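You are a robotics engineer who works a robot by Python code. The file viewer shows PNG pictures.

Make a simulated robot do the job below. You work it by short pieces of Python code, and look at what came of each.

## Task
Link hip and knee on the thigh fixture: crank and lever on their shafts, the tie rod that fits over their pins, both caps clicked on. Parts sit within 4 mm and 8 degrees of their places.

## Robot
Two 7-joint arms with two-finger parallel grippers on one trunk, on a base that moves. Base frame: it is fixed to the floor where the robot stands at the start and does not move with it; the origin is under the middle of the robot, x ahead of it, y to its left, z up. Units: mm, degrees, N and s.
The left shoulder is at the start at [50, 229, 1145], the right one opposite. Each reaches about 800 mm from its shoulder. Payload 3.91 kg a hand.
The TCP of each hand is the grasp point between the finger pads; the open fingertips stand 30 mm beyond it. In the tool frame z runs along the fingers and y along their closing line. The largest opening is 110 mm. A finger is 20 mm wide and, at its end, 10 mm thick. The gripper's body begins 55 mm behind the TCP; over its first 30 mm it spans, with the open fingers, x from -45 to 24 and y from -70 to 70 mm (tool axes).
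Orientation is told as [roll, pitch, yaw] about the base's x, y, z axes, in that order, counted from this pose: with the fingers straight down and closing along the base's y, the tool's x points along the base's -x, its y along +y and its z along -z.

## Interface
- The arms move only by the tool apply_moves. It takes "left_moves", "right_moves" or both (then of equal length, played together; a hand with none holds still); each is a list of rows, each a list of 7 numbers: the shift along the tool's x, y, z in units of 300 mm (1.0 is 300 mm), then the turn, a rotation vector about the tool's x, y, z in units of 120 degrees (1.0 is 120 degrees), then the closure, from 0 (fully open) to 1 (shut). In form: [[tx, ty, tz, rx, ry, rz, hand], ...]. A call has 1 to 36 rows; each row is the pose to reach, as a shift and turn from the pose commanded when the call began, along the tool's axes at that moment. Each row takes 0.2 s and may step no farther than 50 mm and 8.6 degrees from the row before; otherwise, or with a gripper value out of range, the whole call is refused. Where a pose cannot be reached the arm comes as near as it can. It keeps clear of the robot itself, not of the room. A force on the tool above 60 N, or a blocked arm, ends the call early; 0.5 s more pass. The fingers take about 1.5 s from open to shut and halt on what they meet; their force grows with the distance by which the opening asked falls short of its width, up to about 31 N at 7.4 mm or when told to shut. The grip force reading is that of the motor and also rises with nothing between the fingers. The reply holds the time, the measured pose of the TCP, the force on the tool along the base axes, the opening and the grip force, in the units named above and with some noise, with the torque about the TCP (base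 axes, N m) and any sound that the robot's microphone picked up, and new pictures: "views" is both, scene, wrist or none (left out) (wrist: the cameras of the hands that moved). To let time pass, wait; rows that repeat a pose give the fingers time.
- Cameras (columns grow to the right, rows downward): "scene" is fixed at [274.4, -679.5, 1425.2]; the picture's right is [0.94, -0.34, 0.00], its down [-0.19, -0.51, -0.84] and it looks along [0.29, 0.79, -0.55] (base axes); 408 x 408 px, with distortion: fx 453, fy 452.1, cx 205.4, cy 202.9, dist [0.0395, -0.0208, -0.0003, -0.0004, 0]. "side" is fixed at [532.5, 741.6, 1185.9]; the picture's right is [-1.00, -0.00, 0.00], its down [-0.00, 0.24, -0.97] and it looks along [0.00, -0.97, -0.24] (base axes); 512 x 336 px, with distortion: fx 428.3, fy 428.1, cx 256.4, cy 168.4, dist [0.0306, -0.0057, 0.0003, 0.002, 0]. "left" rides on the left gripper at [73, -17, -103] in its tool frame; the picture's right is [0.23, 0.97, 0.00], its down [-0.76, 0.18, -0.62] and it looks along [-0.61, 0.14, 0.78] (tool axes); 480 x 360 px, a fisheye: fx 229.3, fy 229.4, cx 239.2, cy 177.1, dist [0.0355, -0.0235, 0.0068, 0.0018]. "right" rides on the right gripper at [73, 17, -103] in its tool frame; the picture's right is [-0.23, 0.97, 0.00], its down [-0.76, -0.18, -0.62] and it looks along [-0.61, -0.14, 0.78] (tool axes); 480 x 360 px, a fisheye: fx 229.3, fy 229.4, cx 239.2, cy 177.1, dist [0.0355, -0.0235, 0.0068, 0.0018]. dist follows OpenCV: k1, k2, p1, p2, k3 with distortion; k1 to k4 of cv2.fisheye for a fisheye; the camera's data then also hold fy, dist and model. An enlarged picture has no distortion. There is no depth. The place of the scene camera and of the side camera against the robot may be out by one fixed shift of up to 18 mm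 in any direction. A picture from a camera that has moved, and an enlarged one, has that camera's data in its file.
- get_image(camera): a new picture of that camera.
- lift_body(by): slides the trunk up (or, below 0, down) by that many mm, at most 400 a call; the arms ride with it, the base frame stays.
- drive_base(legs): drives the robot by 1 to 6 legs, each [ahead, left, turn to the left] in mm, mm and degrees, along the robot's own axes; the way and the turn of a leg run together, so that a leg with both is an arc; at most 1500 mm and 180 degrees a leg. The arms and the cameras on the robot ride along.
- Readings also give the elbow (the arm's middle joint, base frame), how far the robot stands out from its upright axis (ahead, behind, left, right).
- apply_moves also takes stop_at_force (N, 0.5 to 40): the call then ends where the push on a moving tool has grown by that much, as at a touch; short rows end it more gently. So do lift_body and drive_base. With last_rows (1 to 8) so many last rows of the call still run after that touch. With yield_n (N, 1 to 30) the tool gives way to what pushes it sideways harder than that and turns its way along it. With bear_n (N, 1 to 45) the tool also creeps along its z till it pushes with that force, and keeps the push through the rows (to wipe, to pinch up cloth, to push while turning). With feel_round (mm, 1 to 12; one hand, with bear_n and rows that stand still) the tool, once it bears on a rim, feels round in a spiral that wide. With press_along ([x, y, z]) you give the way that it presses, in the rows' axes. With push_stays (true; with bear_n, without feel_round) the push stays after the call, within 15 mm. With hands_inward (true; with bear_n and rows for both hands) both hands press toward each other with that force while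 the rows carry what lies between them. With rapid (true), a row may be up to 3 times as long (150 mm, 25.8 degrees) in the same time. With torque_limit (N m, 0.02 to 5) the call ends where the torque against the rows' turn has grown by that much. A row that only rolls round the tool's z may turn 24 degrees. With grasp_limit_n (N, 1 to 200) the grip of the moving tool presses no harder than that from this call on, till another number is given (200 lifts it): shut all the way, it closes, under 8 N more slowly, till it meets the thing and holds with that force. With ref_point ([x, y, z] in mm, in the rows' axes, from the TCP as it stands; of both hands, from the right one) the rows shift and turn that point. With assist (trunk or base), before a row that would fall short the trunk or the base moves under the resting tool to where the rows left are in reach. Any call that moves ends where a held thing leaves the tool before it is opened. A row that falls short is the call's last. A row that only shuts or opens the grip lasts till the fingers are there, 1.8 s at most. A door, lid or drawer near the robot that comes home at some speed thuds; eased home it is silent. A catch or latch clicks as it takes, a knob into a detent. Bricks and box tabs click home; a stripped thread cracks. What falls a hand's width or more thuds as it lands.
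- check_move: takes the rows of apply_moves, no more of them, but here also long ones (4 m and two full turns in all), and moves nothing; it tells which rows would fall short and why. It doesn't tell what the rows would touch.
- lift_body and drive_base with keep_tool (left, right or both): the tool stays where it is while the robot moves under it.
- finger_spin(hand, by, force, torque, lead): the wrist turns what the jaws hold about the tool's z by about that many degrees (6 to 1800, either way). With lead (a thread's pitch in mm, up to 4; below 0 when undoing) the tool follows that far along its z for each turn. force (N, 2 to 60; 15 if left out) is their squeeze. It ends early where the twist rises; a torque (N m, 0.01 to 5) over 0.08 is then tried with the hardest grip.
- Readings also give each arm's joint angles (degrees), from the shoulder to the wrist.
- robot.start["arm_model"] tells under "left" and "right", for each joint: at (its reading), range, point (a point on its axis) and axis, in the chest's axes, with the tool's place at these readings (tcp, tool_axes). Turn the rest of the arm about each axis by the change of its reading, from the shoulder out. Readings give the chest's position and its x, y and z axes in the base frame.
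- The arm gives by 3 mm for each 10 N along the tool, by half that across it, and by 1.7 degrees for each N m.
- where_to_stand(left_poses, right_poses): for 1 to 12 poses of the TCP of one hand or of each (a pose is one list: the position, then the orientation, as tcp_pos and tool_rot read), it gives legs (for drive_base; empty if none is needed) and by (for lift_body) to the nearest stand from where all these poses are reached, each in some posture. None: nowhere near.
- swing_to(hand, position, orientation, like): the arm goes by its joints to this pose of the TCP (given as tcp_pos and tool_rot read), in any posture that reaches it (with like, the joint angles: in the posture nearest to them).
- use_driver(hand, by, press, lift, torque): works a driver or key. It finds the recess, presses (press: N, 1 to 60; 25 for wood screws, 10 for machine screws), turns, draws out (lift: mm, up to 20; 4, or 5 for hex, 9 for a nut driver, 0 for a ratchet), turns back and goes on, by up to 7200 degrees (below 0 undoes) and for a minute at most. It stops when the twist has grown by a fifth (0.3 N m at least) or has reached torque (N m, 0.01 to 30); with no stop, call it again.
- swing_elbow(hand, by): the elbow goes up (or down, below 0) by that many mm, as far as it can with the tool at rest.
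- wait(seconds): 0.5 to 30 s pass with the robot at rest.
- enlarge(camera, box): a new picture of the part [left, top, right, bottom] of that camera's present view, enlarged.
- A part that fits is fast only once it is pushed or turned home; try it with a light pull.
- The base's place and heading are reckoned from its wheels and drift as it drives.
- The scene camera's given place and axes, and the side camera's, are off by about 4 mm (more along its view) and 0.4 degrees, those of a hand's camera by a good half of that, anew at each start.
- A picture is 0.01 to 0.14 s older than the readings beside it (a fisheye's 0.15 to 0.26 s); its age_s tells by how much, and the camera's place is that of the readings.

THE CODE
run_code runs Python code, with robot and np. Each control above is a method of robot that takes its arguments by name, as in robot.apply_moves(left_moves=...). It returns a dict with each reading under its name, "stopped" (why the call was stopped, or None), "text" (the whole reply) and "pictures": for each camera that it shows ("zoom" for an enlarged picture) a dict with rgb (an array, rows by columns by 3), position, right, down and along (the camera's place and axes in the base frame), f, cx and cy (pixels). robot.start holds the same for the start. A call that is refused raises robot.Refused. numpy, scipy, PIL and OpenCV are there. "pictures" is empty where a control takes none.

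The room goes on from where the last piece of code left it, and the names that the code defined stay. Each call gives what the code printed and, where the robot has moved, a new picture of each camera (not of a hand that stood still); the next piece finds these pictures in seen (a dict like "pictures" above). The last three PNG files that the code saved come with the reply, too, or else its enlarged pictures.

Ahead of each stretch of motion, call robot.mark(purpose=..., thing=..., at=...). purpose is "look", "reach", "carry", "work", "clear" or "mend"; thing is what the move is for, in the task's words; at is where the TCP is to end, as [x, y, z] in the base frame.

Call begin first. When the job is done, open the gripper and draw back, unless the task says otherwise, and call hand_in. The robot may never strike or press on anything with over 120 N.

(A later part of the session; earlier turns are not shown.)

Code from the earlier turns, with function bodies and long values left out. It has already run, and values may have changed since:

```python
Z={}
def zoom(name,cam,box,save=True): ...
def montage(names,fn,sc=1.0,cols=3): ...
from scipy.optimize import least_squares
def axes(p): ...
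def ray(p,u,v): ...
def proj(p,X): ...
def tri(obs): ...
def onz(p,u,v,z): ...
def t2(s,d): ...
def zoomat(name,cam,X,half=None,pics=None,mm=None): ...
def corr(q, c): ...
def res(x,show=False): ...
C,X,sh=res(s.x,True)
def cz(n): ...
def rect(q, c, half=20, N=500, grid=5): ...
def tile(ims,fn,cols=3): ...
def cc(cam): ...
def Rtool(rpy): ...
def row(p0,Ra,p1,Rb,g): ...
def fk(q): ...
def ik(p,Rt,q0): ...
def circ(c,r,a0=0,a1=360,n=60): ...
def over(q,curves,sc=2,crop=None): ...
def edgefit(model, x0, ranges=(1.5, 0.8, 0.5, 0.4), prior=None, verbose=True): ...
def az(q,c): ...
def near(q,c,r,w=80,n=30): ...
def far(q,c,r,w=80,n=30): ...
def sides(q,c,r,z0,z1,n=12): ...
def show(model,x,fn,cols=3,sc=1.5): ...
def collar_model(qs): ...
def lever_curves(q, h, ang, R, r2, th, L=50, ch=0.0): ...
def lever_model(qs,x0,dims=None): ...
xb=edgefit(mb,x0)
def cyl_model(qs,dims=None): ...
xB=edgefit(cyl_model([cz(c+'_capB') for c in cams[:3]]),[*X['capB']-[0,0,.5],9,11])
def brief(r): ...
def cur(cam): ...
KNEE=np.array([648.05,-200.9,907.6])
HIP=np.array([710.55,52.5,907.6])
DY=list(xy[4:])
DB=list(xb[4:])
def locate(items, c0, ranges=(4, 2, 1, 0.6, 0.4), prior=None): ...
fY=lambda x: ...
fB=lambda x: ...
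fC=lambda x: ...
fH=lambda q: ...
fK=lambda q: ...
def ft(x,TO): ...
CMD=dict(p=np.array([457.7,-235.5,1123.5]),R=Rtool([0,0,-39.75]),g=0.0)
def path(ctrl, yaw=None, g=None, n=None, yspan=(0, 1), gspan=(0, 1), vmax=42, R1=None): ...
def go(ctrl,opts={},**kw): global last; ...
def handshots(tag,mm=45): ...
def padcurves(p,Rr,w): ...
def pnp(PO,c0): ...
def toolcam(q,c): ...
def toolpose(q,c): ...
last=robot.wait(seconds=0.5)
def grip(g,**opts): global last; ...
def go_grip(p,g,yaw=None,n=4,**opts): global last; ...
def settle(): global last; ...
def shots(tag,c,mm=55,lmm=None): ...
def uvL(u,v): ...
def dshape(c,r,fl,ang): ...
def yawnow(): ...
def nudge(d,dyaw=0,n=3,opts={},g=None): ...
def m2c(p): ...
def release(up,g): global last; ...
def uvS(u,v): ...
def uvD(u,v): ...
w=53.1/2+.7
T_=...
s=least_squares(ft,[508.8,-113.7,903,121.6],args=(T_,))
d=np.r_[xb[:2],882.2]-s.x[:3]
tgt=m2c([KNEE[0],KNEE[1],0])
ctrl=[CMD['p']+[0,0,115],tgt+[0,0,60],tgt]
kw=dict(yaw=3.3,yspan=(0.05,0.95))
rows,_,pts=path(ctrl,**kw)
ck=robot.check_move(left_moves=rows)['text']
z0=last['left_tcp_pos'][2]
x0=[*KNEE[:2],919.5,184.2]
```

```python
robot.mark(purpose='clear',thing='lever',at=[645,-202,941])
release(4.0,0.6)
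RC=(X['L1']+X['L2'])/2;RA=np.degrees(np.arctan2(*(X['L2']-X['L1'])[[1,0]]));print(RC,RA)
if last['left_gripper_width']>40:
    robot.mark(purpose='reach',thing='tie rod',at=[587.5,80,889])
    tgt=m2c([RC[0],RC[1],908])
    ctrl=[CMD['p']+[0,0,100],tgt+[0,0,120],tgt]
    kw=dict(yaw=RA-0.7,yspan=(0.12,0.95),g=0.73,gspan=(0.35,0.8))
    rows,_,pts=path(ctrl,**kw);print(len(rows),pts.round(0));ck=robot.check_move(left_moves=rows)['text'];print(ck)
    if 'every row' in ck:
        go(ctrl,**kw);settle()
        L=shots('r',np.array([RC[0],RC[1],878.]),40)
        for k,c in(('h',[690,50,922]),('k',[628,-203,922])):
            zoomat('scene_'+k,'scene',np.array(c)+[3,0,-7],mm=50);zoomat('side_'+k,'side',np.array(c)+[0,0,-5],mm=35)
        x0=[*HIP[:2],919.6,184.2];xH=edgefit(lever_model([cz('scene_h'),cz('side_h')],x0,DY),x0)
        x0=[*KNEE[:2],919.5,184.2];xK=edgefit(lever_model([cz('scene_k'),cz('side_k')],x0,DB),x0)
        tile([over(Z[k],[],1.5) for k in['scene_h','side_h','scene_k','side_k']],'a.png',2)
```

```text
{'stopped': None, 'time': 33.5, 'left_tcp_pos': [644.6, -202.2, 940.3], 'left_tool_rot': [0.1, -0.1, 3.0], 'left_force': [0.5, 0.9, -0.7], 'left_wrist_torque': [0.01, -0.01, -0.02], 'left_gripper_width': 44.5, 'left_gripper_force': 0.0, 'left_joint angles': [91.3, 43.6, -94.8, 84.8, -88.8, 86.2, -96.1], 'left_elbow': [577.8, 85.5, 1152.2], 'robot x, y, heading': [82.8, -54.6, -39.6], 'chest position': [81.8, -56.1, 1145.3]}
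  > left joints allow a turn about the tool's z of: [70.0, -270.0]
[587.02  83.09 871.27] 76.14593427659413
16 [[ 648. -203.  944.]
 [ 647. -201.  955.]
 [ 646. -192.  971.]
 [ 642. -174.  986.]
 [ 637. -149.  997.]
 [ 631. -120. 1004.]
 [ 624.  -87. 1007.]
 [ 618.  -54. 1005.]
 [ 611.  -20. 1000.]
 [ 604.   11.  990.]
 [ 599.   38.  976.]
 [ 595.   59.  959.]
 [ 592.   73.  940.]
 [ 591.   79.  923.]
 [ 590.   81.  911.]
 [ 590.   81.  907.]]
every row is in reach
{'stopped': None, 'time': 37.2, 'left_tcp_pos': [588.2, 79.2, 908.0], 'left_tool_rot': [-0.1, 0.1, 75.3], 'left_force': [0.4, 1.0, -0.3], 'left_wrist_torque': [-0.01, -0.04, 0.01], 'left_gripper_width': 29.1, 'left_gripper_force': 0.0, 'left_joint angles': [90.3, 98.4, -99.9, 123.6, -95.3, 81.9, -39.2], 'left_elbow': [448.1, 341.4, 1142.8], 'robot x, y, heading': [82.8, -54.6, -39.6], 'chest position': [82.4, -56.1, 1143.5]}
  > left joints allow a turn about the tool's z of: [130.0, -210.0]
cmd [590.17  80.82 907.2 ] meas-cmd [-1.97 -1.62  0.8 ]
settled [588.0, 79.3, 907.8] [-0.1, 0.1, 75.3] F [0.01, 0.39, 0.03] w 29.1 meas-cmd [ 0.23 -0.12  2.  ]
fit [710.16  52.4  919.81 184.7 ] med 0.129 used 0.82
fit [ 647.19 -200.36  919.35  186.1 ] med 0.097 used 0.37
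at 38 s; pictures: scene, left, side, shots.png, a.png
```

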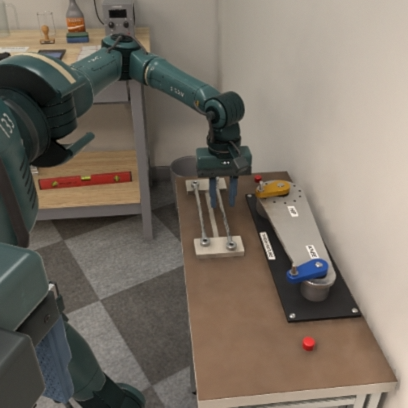

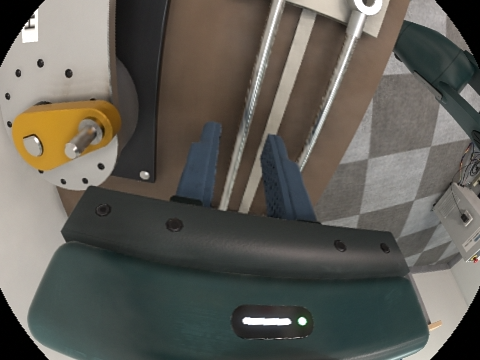

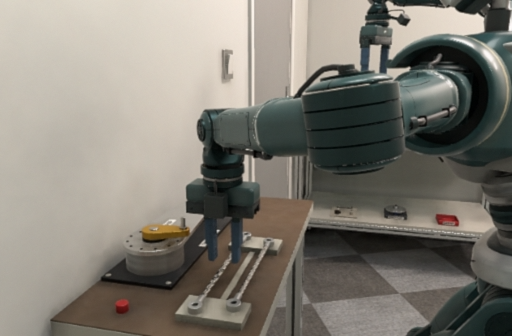

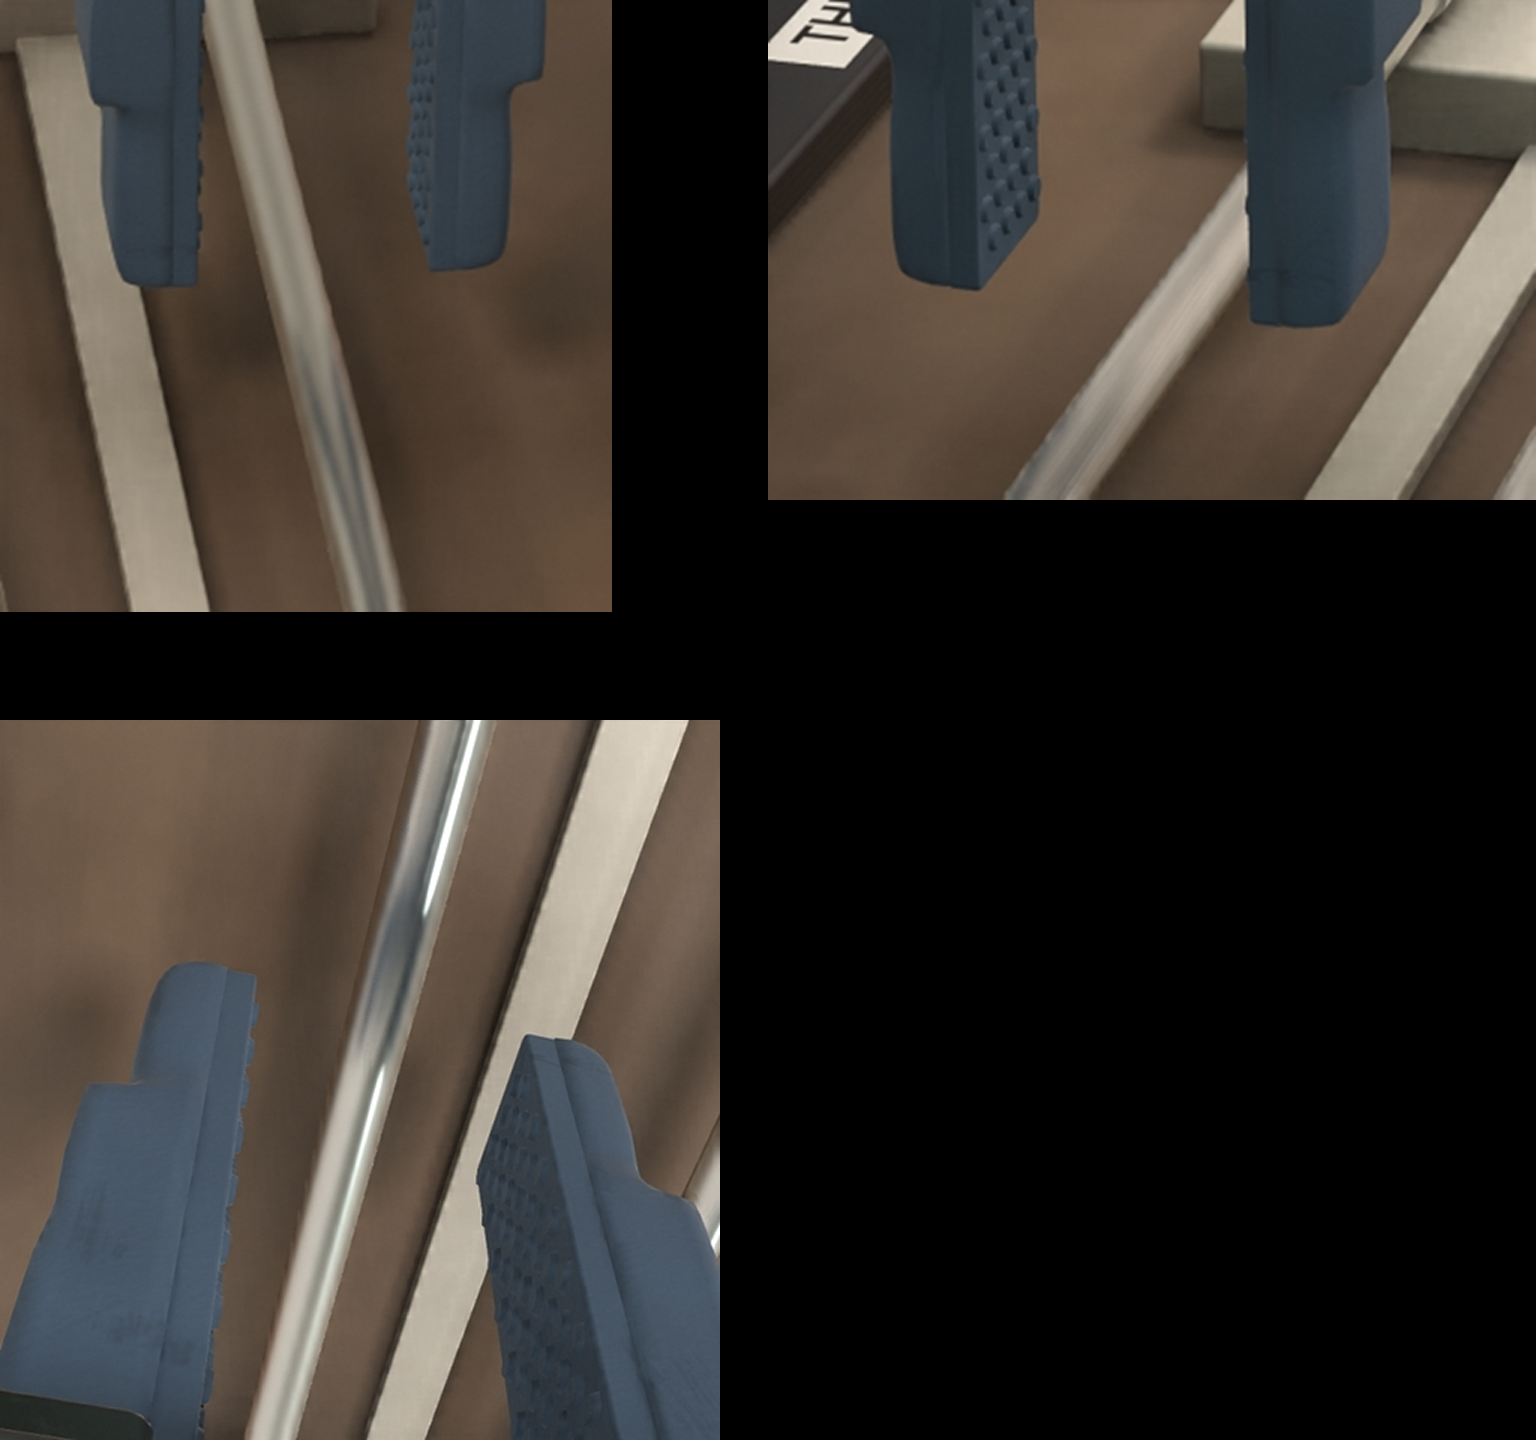

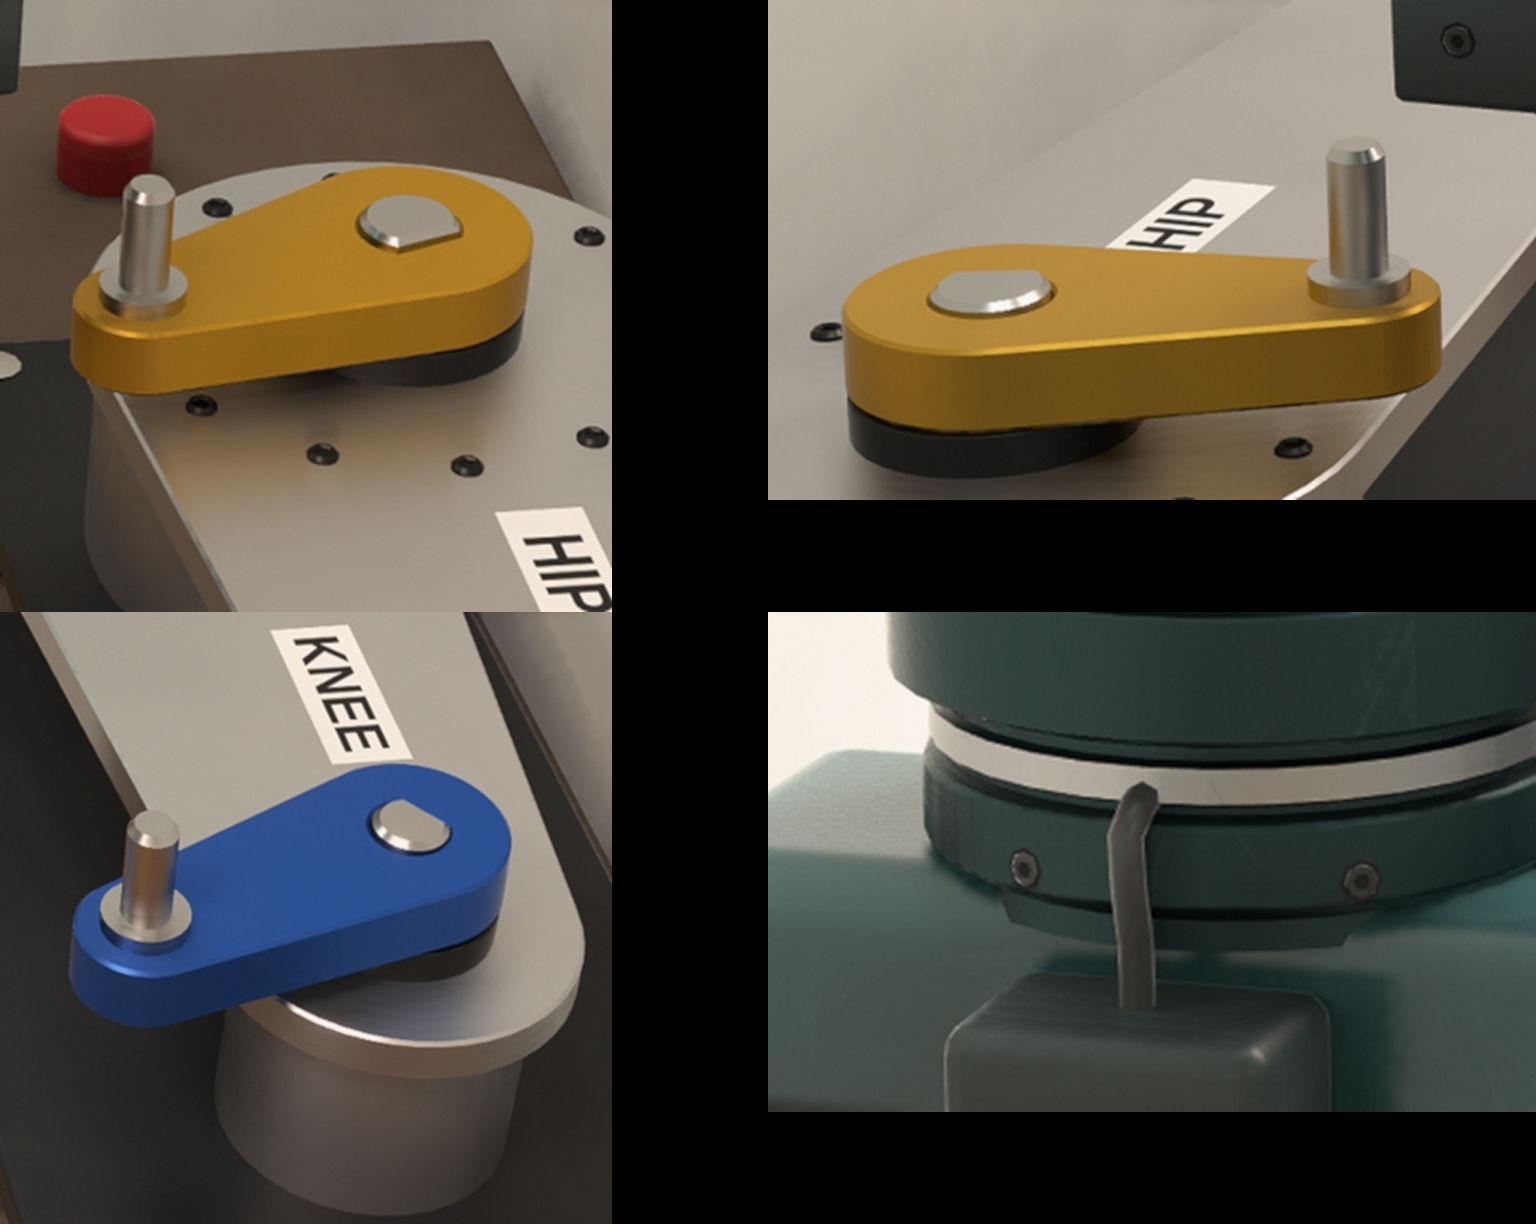

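```python
HP=tri([(cz('scene_h'),*uvS(150,185)),(cz('side_h'),*uvD(1355,144))]);print(HP);HP=HP[0]
print('washer',tri([(cz('scene_h'),*uvS(143,285)),(cz('side_h'),*uvD(1359,270))]))
KP=onz(cz('scene_k'),*uvS(154,211),HP[2]);print(KP,np.linalg.norm(HP-KP),np.degrees(np.arctan2(*(HP-KP)[[1,0]])))
w=29.1/2+.7
T_=[(cz('scene_r'),(10,w,30),uvS(195,286)),(cz('scene_r'),(10,-w,30),uvS(431,271)),(cz('side_r'),(-10,-w,30),uvD(978,291)),(cz('side_r'),(10,-w,30),uvD(1039,216)),(cz('side_r'),(-10,w,30),uvD(1250,322))]
s=least_squares(ft,[*RC[:2],908,76],args=(T_,));print(s.x,s.fun)
d=np.r_[RC[:2],889]-s.x[:3];print(d)
if np.abs(d[:2]).max()<3 and np.abs(s.fun).max()<1 and abs(np.linalg.norm(HP-KP)-261.4)<3:
    go_grip(CMD['p']+d,1.0)
    L=shots('r',np.array([RC[0],RC[1],875.]),40)
```

```text
(array([660.21,  48.55, 940.52]), [array([ 0.08, -0.01,  0.06]), array([-0.08,  0.01, -0.06])])
washer (array([660.37,  48.4 , 922.  ]), [array([-0.03,  0.  , -0.02]), array([ 0.03, -0.  ,  0.02])])
[ 596.35 -205.45  940.52] 261.90835702229793 75.887537078122
[587.48  83.5  907.26  76.35] [ 0.54 -0.06 -0.37 -0.03  0.23  0.16  0.14 -0.13 -0.19  0.04]
[ -0.47  -0.41 -18.26]
{'stopped': None, 'time': 39.4, 'left_tcp_pos': [587.8, 78.8, 889.6], 'left_tool_rot': [-0.1, 0.1, 75.3], 'left_force': [0.3, 0.5, 0.1], 'left_wrist_torque': [0.03, 0.02, 0.02], 'left_gripper_width': 7.0, 'left_gripper_force': 31.1, 'left_joint angles': [88.2, 97.5, -101.7, 123.0, -97.2, 78.5, -38.7], 'left_elbow': [450.5, 339.6, 1143.2], 'robot x, y, heading': [82.8, -54.6, -39.6], 'chest position': [82.4, -56.1, 1143.5]}
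  > left joints allow a turn about the tool's z of: [130.0, -210.0]
meas-cmd [ 0.5  -0.21  2.06]
at 39 s; pictures: scene, left, side, shots.png
```

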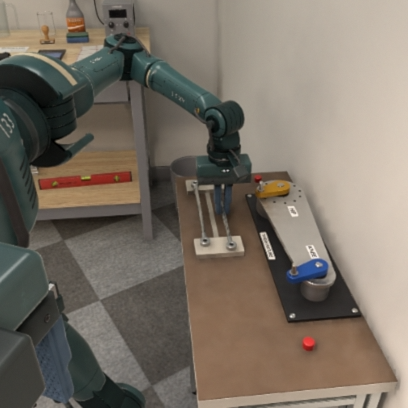

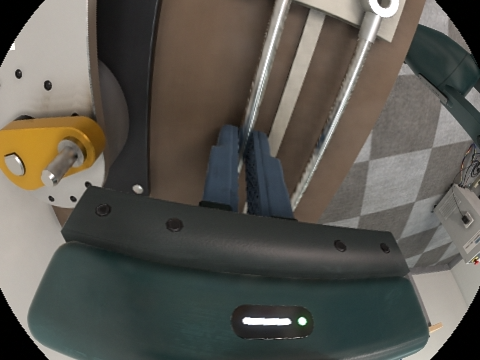

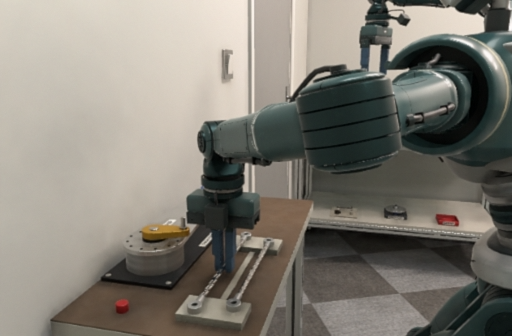

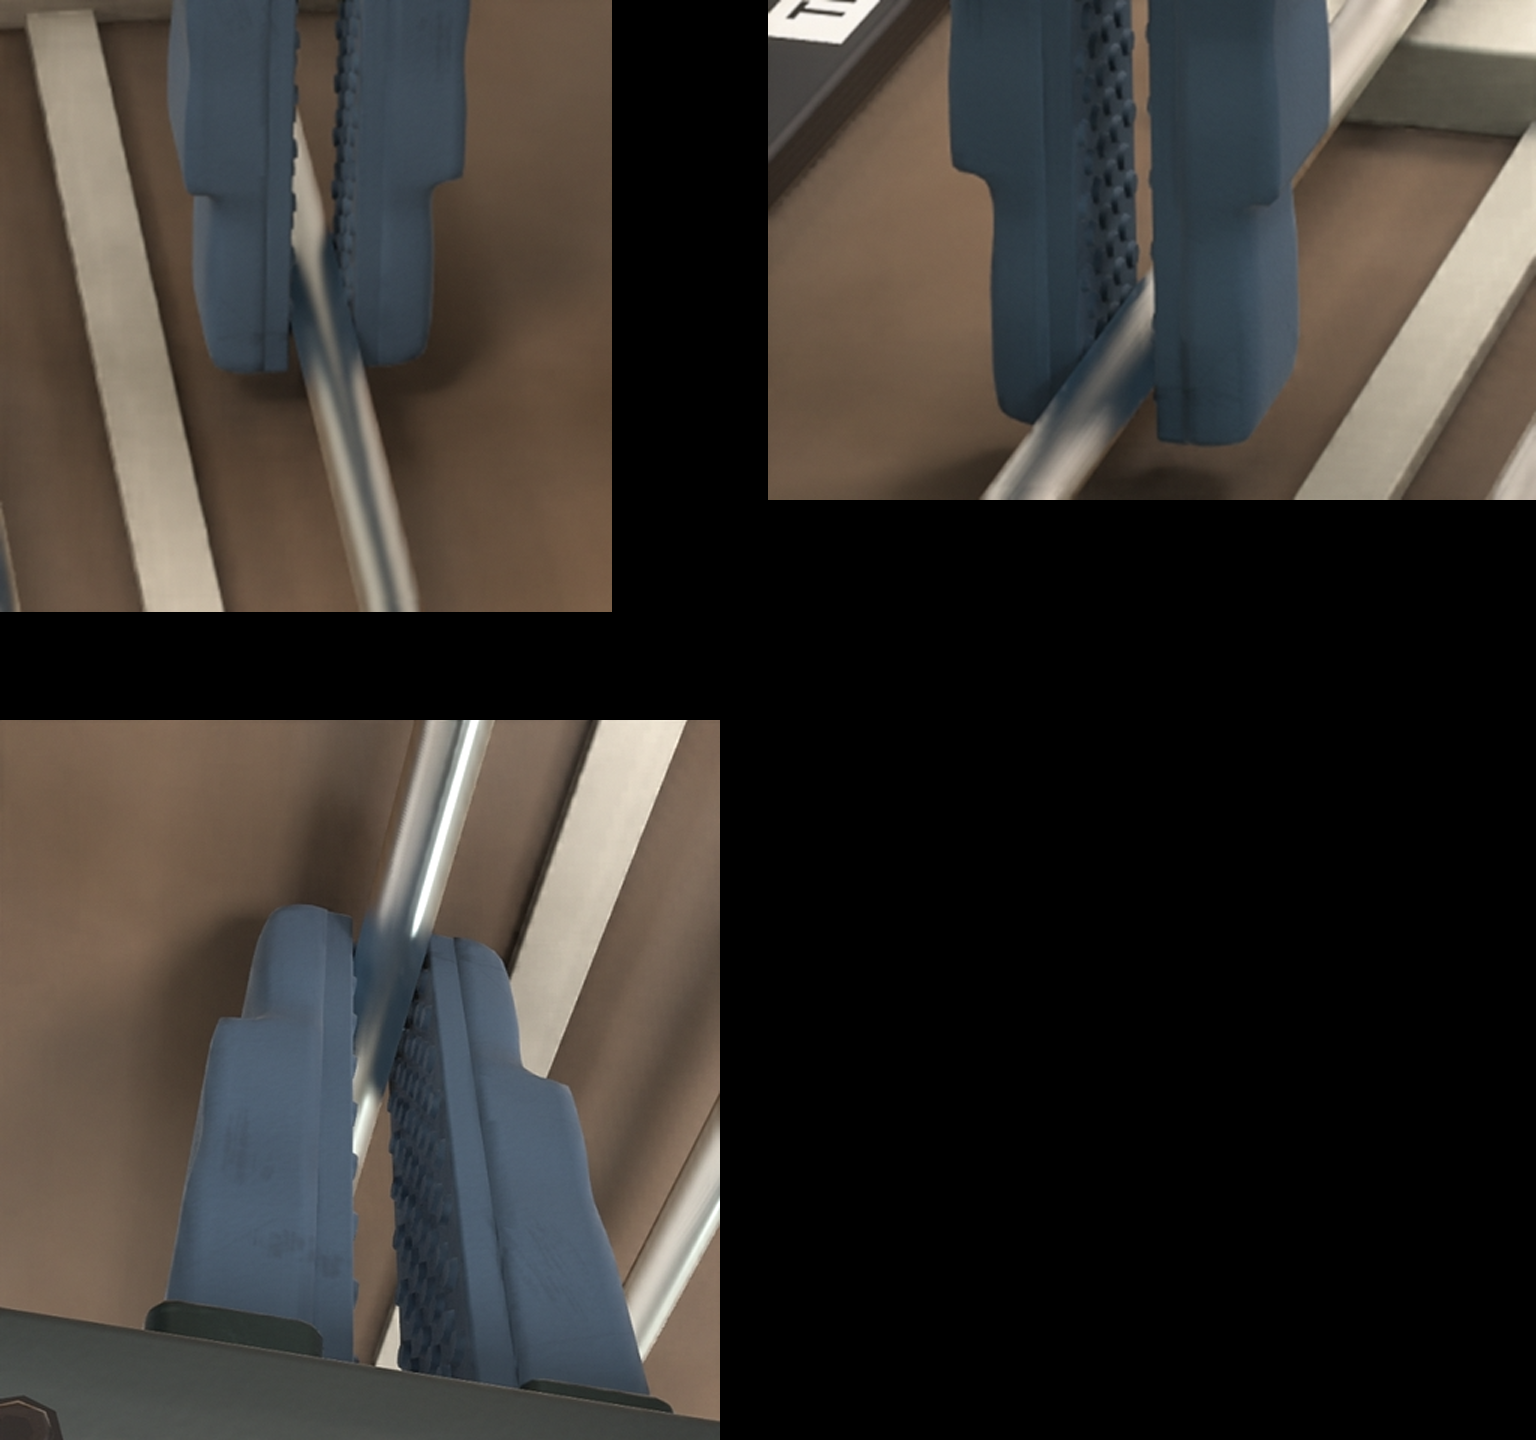

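```python
robot.mark(purpose='carry',thing='tie rod',at=[627.5,-80,950])
dxy=m2c([628.7,-78,0])-m2c([RC[0],RC[1],0])
tgt=CMD['p']+dxy+[0,0,84.5]
ctrl=[CMD['p']+[0,0,135],tgt+[0,0,50],tgt];kw=dict(yaw=yawnow()-0.1,n=14)
rows,_,pts=path(ctrl,**kw);print((pts-CMD['p']).round(0));ck=robot.check_move(left_moves=rows)['text'];print(ck)
def eyeshots(z=942):
    for k,c in(('h',HP),('k',KP)):
        c=np.array([c[0],c[1],z]);zoomat('scene_e'+k,'scene',c+[4,0,-5],mm=30);zoomat('side_e'+k,'side',c+[0,0,-6],mm=22)
    tile([over(Z[k],[],1.5) for k in['scene_eh','side_eh','scene_ek','side_ek']],'a.png',2)
if 'every row' in ck:
    go(ctrl,**kw);settle();eyeshots()
```

```text
[[   0.   -0.    4.]
 [   0.   -1.   14.]
 [   1.   -3.   29.]
 [   2.   -8.   48.]
 [   5.  -19.   69.]
 [   9.  -35.   88.]
 [  14.  -56.  102.]
 [  20.  -80.  112.]
 [  26. -105.  115.]
 [  31. -127.  114.]
 [  36. -145.  107.]
 [  39. -157.   97.]
 [  40. -161.   88.]
 [  40. -161.   84.]]
every row is in reach
{'stopped': None, 'time': 42.5, 'left_tcp_pos': [626.5, -82.0, 973.4], 'left_tool_rot': [0.0, 0.1, 75.3], 'left_force': [0.3, 0.2, -1.7], 'left_wrist_torque': [-0.04, -0.02, 0.0], 'left_gripper_width': 7.0, 'left_gripper_force': 31.0, 'left_joint angles': [95.3, 66.6, -93.3, 106.3, -87.5, 90.9, -25.2], 'left_elbow': [553.7, 211.4, 1157.8], 'robot x, y, heading': [82.8, -54.6, -39.6], 'chest position': [82.2, -55.4, 1146.0]}
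  > left joints allow a turn about the tool's z of: [140.0, -190.0]
cmd [629.52 -80.64 973.44] meas-cmd [-3.02 -1.36 -0.04]
settled [626.4, -82.0, 973.7] [-0.1, 0.1, 75.3] F [0.0, 0.15, -2.0] w 7.0 meas-cmd [-0.72  0.04  1.66]
at 43 s; pictures: scene, left, side, a.png
```

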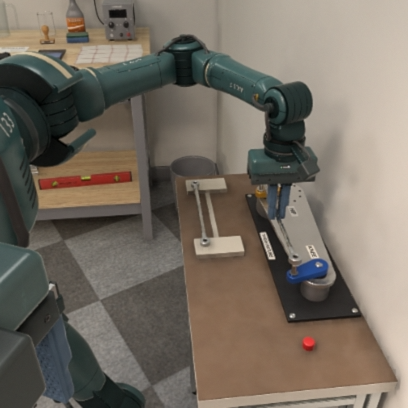

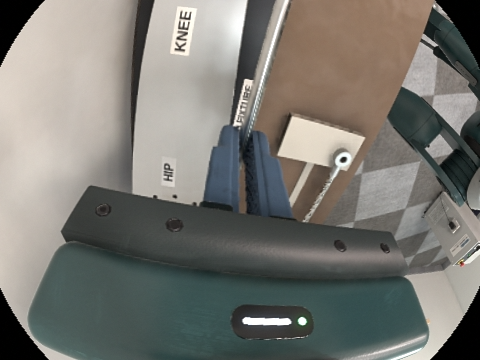

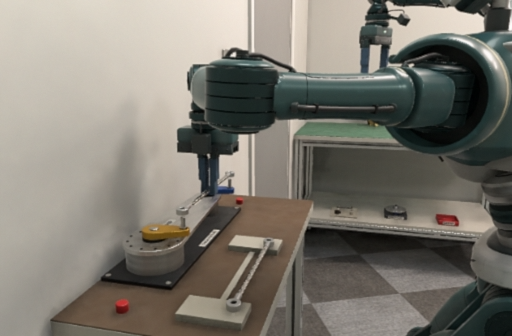

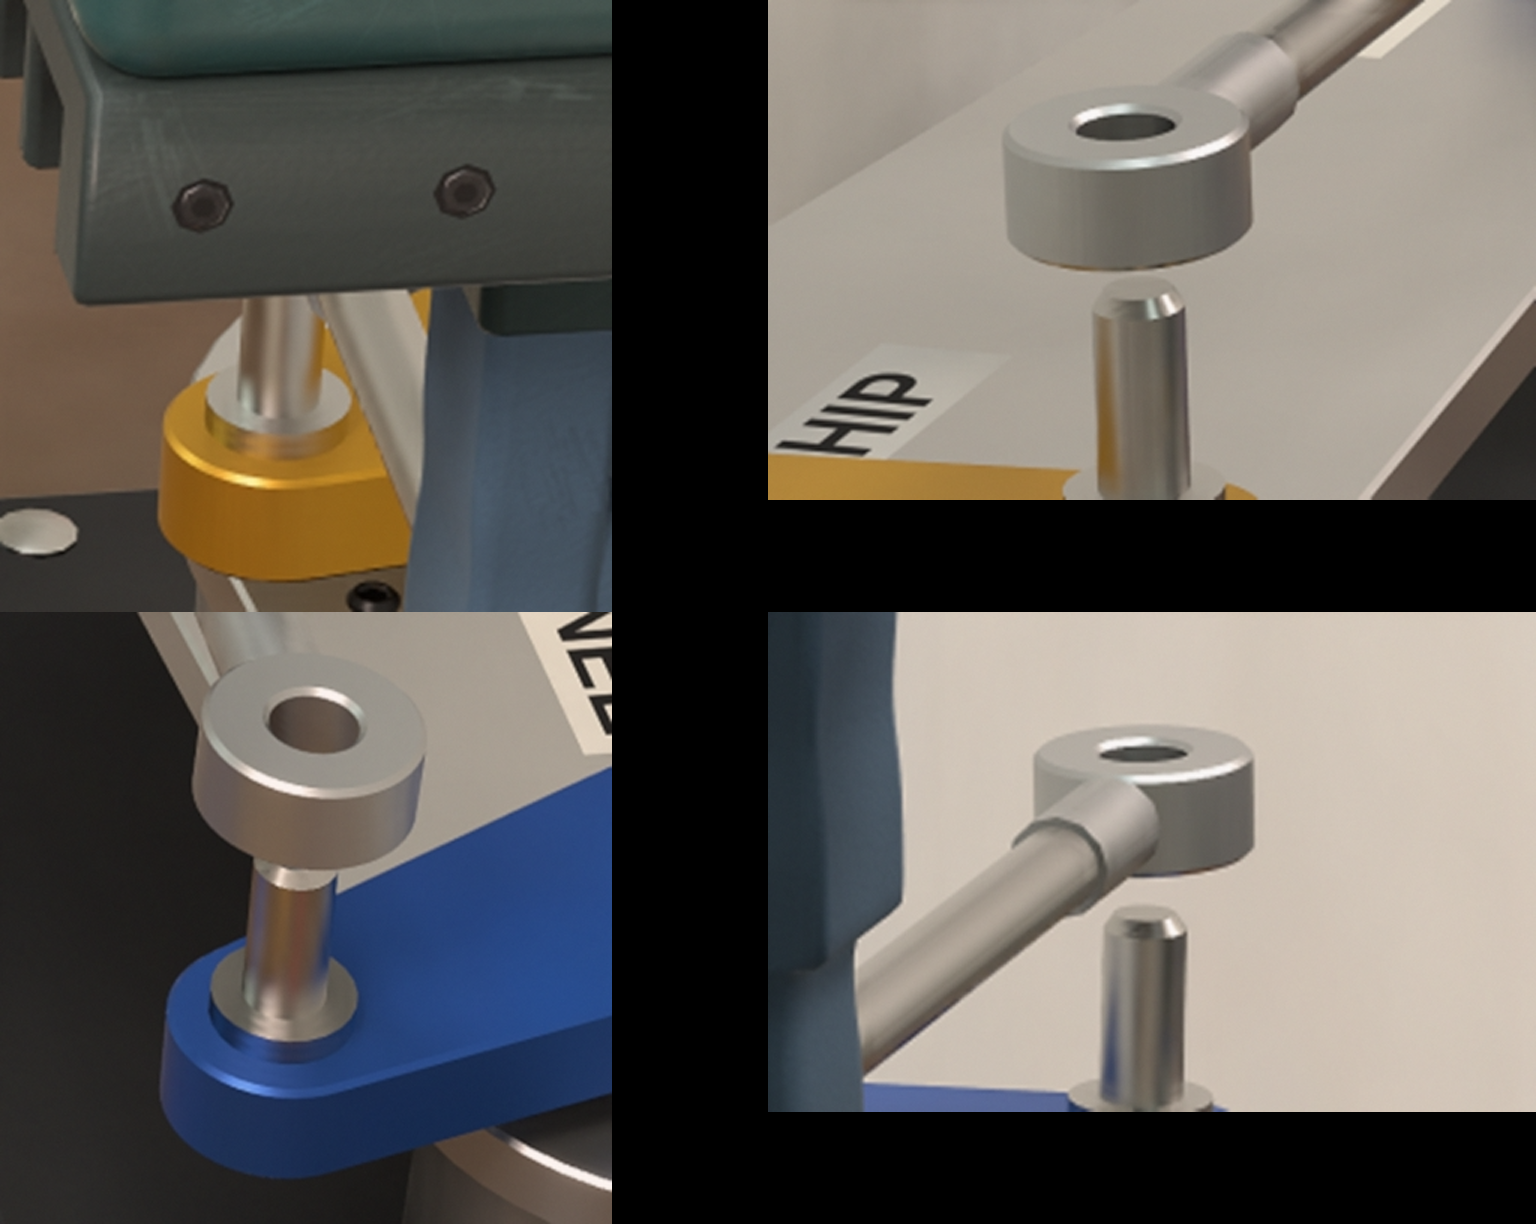

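```python
KPt=tri([(cz('scene_k'),*uvS(154,211)),(cz('side_ek'),*uvD(1146,912-612))]);print('knee pin',KPt);KP=KPt[0]
print('knee washer',tri([(cz('scene_ek'),*uvS(284,996-612)),(cz('side_ek'),*uvD(1141,1097-612))]))
print('hip pin check',onz(cz('side_eh'),*uvD(1137.5,288),HP[2]),HP,'span',np.linalg.norm((HP-KP)[:2]))
def eyes(ks,kd,hd):
    EK,e=tri([(cz('scene_ek'),*uvS(ks[0],ks[1]-612)),(cz('side_ek'),*uvD(kd[0],kd[1]-612))])
    o,d=ray(cz('side_eh'),*uvD(*hd));t=least_squares(lambda t:np.linalg.norm(o+d*t[0]-EK)-261.38,[700]).x[0];EH=o+d*t
    print('EK',EK,e[0],'EK-KP',EK-KP,'\nEH',EH,'EH-HP',EH-HP)
    a=lambda v:np.degrees(np.arctan2(v[1],v[0]))
    dc=(HP+KP-EH-EK)/2;dy=a(HP-KP)-a(EH-EK);print('shift',dc,'dyaw',dy);return dc,dy
dc,dy=eyes((315,720),(1143,749),(1126,122))
```

```text
knee pin (array([ 596.78, -204.73,  939.75]), [array([ 0.06, -0.  ,  0.03]), array([-0.06,  0.  , -0.03])])
knee washer (array([ 597.54, -205.07,  921.08]), [array([-0.02,  0.  , -0.01]), array([ 0.02, -0.  ,  0.01])])
hip pin check [660.23  48.35 940.52] [660.21  48.55 940.52] span 261.1048330104248
EK [ 596.79 -204.77  955.93] [ 0.04 -0.    0.03] EK-KP [ 0.   -0.04 16.18] 
EH [660.5   48.72 955.81] EH-HP [ 0.29  0.17 15.29]
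shift [ -0.15  -0.07 -15.74] dyaw 0.050130968641568074
at 43 s; pictures: none, as the robot has not moved
```

```python
z0=last['left_tcp_pos'][2]
nudge([0.1,-0.1,-25.0],0.0,n=10,opts=dict(stop_at_force=6));print('down',z0-last['left_tcp_pos'][2])
eyeshots(934)
```

```text
{'stopped': None, 'time': 45.2, 'left_tcp_pos': [627.1, -81.2, 948.4], 'left_tool_rot': [0.0, 0.0, 75.4], 'left_force': [-0.6, -0.9, -0.1], 'left_wrist_torque': [-0.02, -0.04, 0.07], 'left_gripper_width': 7.0, 'left_gripper_force': 31.1, 'left_joint angles': [92.6, 66.6, -94.3, 106.3, -89.6, 87.8, -25.0], 'left_elbow': [554.8, 209.0, 1148.1], 'robot x, y, heading': [82.8, -54.6, -39.6], 'chest position': [82.0, -55.4, 1146.0]}
  > left joints allow a turn about the tool's z of: [140.0, -190.0]
cmd [629.62 -80.74 948.44] meas-cmd [-2.52 -0.46 -0.04]
down 25.300000000000068
at 45 s; pictures: scene, left, side, a.png
```

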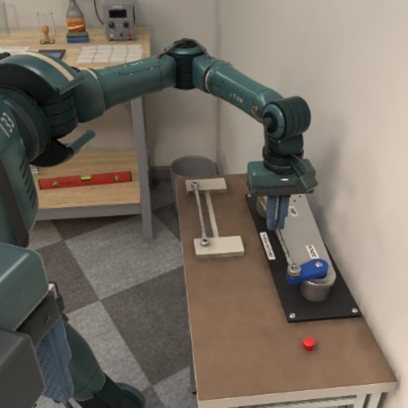

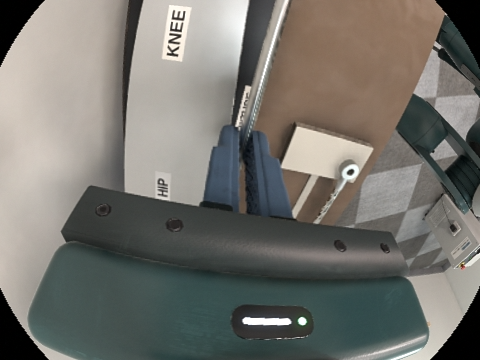

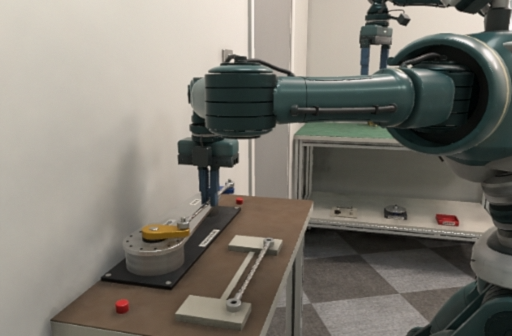

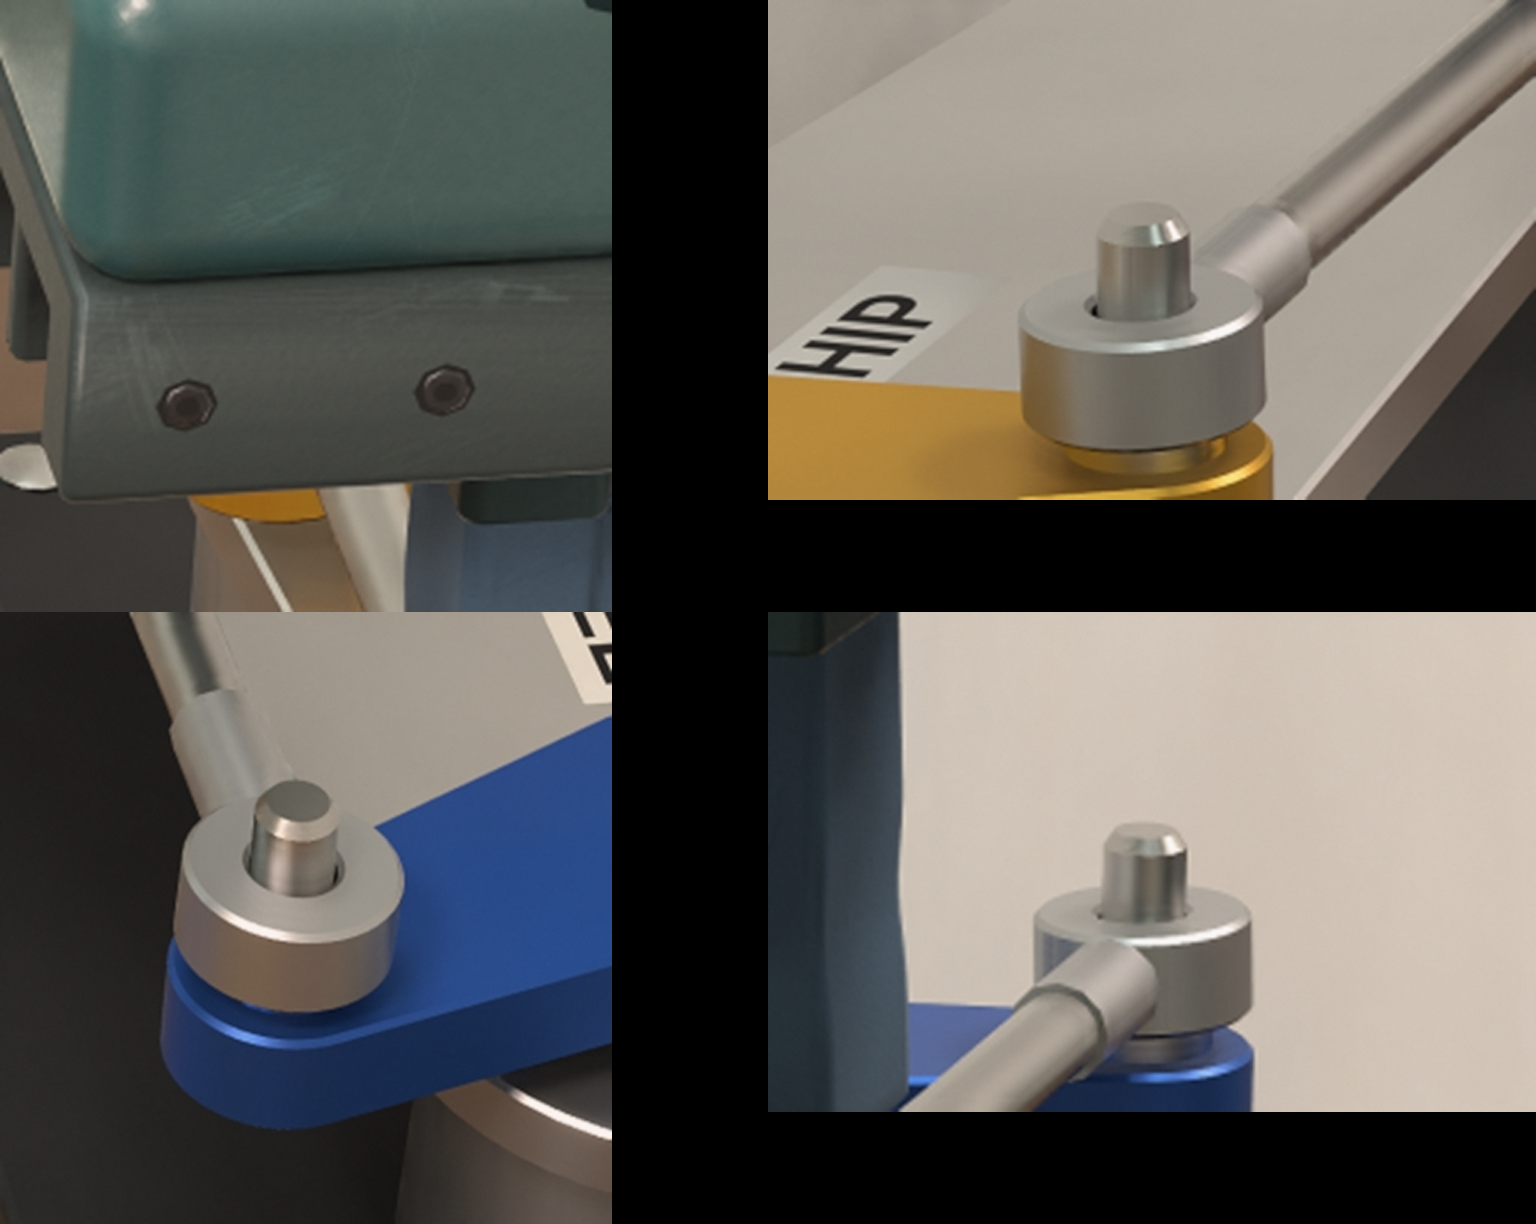

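```python
robot.mark(purpose='clear',thing='tie rod',at=[627,-81,948.5])
grip(0.68)
if last['left_gripper_width']>30:
    robot.mark(purpose='reach',thing='cap',at=[727.5,184.5,882])
    tgt=m2c([xB[0],xB[1],901])
    ctrl=[CMD['p']+[0,0,110],tgt+[0,0,135],tgt]
    rows,_,pts=path(ctrl);print(len(rows),pts.round(0));ck=robot.check_move(left_moves=rows)['text'];print(ck)
    if 'every row' in ck:
        go(ctrl);settle()
        L=shots('c',np.array([xB[0],xB[1],872.]),36)
        eyeshots(934)
```

```text
{'stopped': None, 'time': 46.0, 'left_tcp_pos': [627.4, -81.4, 947.4], 'left_tool_rot': [0.0, 0.0, 75.4], 'left_force': [1.2, 0.3, -0.6], 'left_mean force': [-0.17, 0.26, 0.06], 'left_wrist_torque': [0.01, -0.02, 0.0], 'left_gripper_width': 35.3, 'left_gripper_force': 0.0, 'left_joint angles': [92.5, 66.6, -94.4, 106.3, -89.6, 87.7, -25.0], 'left_elbow': [554.8, 209.0, 1148.1], 'robot x, y, heading': [82.8, -54.6, -39.6], 'chest position': [82.1, -55.4, 1146.0]}
  > left joints allow a turn about the tool's z of: [140.0, -190.0]
14 [[ 630.  -81.  954.]
 [ 631.  -77.  969.]
 [ 636.  -65.  988.]
 [ 644.  -41. 1005.]
 [ 656.  -10. 1015.]
 [ 670.   26. 1018.]
 [ 684.   64. 1014.]
 [ 698.  100. 1004.]
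 [ 710.  133.  988.]
 [ 720.  159.  967.]
 [ 726.  176.  943.]
 [ 729.  184.  921.]
 [ 730.  186.  906.]
 [ 730.  186.  900.]]
every row is in reach
{'stopped': None, 'time': 49.2, 'left_tcp_pos': [726.3, 185.4, 902.6], 'left_tool_rot': [0.0, 0.0, 75.4], 'left_force': [0.4, 0.1, 0.5], 'left_wrist_torque': [0.02, 0.03, 0.01], 'left_gripper_width': 35.3, 'left_gripper_force': 0.0, 'left_joint angles': [87.3, 93.7, -97.2, 86.1, -89.1, 80.1, -72.4], 'left_elbow': [463.4, 326.4, 1144.3], 'robot x, y, heading': [82.8, -54.6, -39.6], 'chest position': [82.6, -56.4, 1144.9]}
  > left joints allow a turn about the tool's z of: [100.0, -240.0]
cmd [729.98 186.18 900.2 ] meas-cmd [-3.68 -0.78  2.4 ]
settled [726.4, 185.4, 902.5] [0.0, 0.0, 75.4] F [-0.16, 0.32, -0.39] w 35.3 meas-cmd [-1.18  0.62  3.7 ]
at 50 s; pictures: scene, left, side, shots.png, a.png
```

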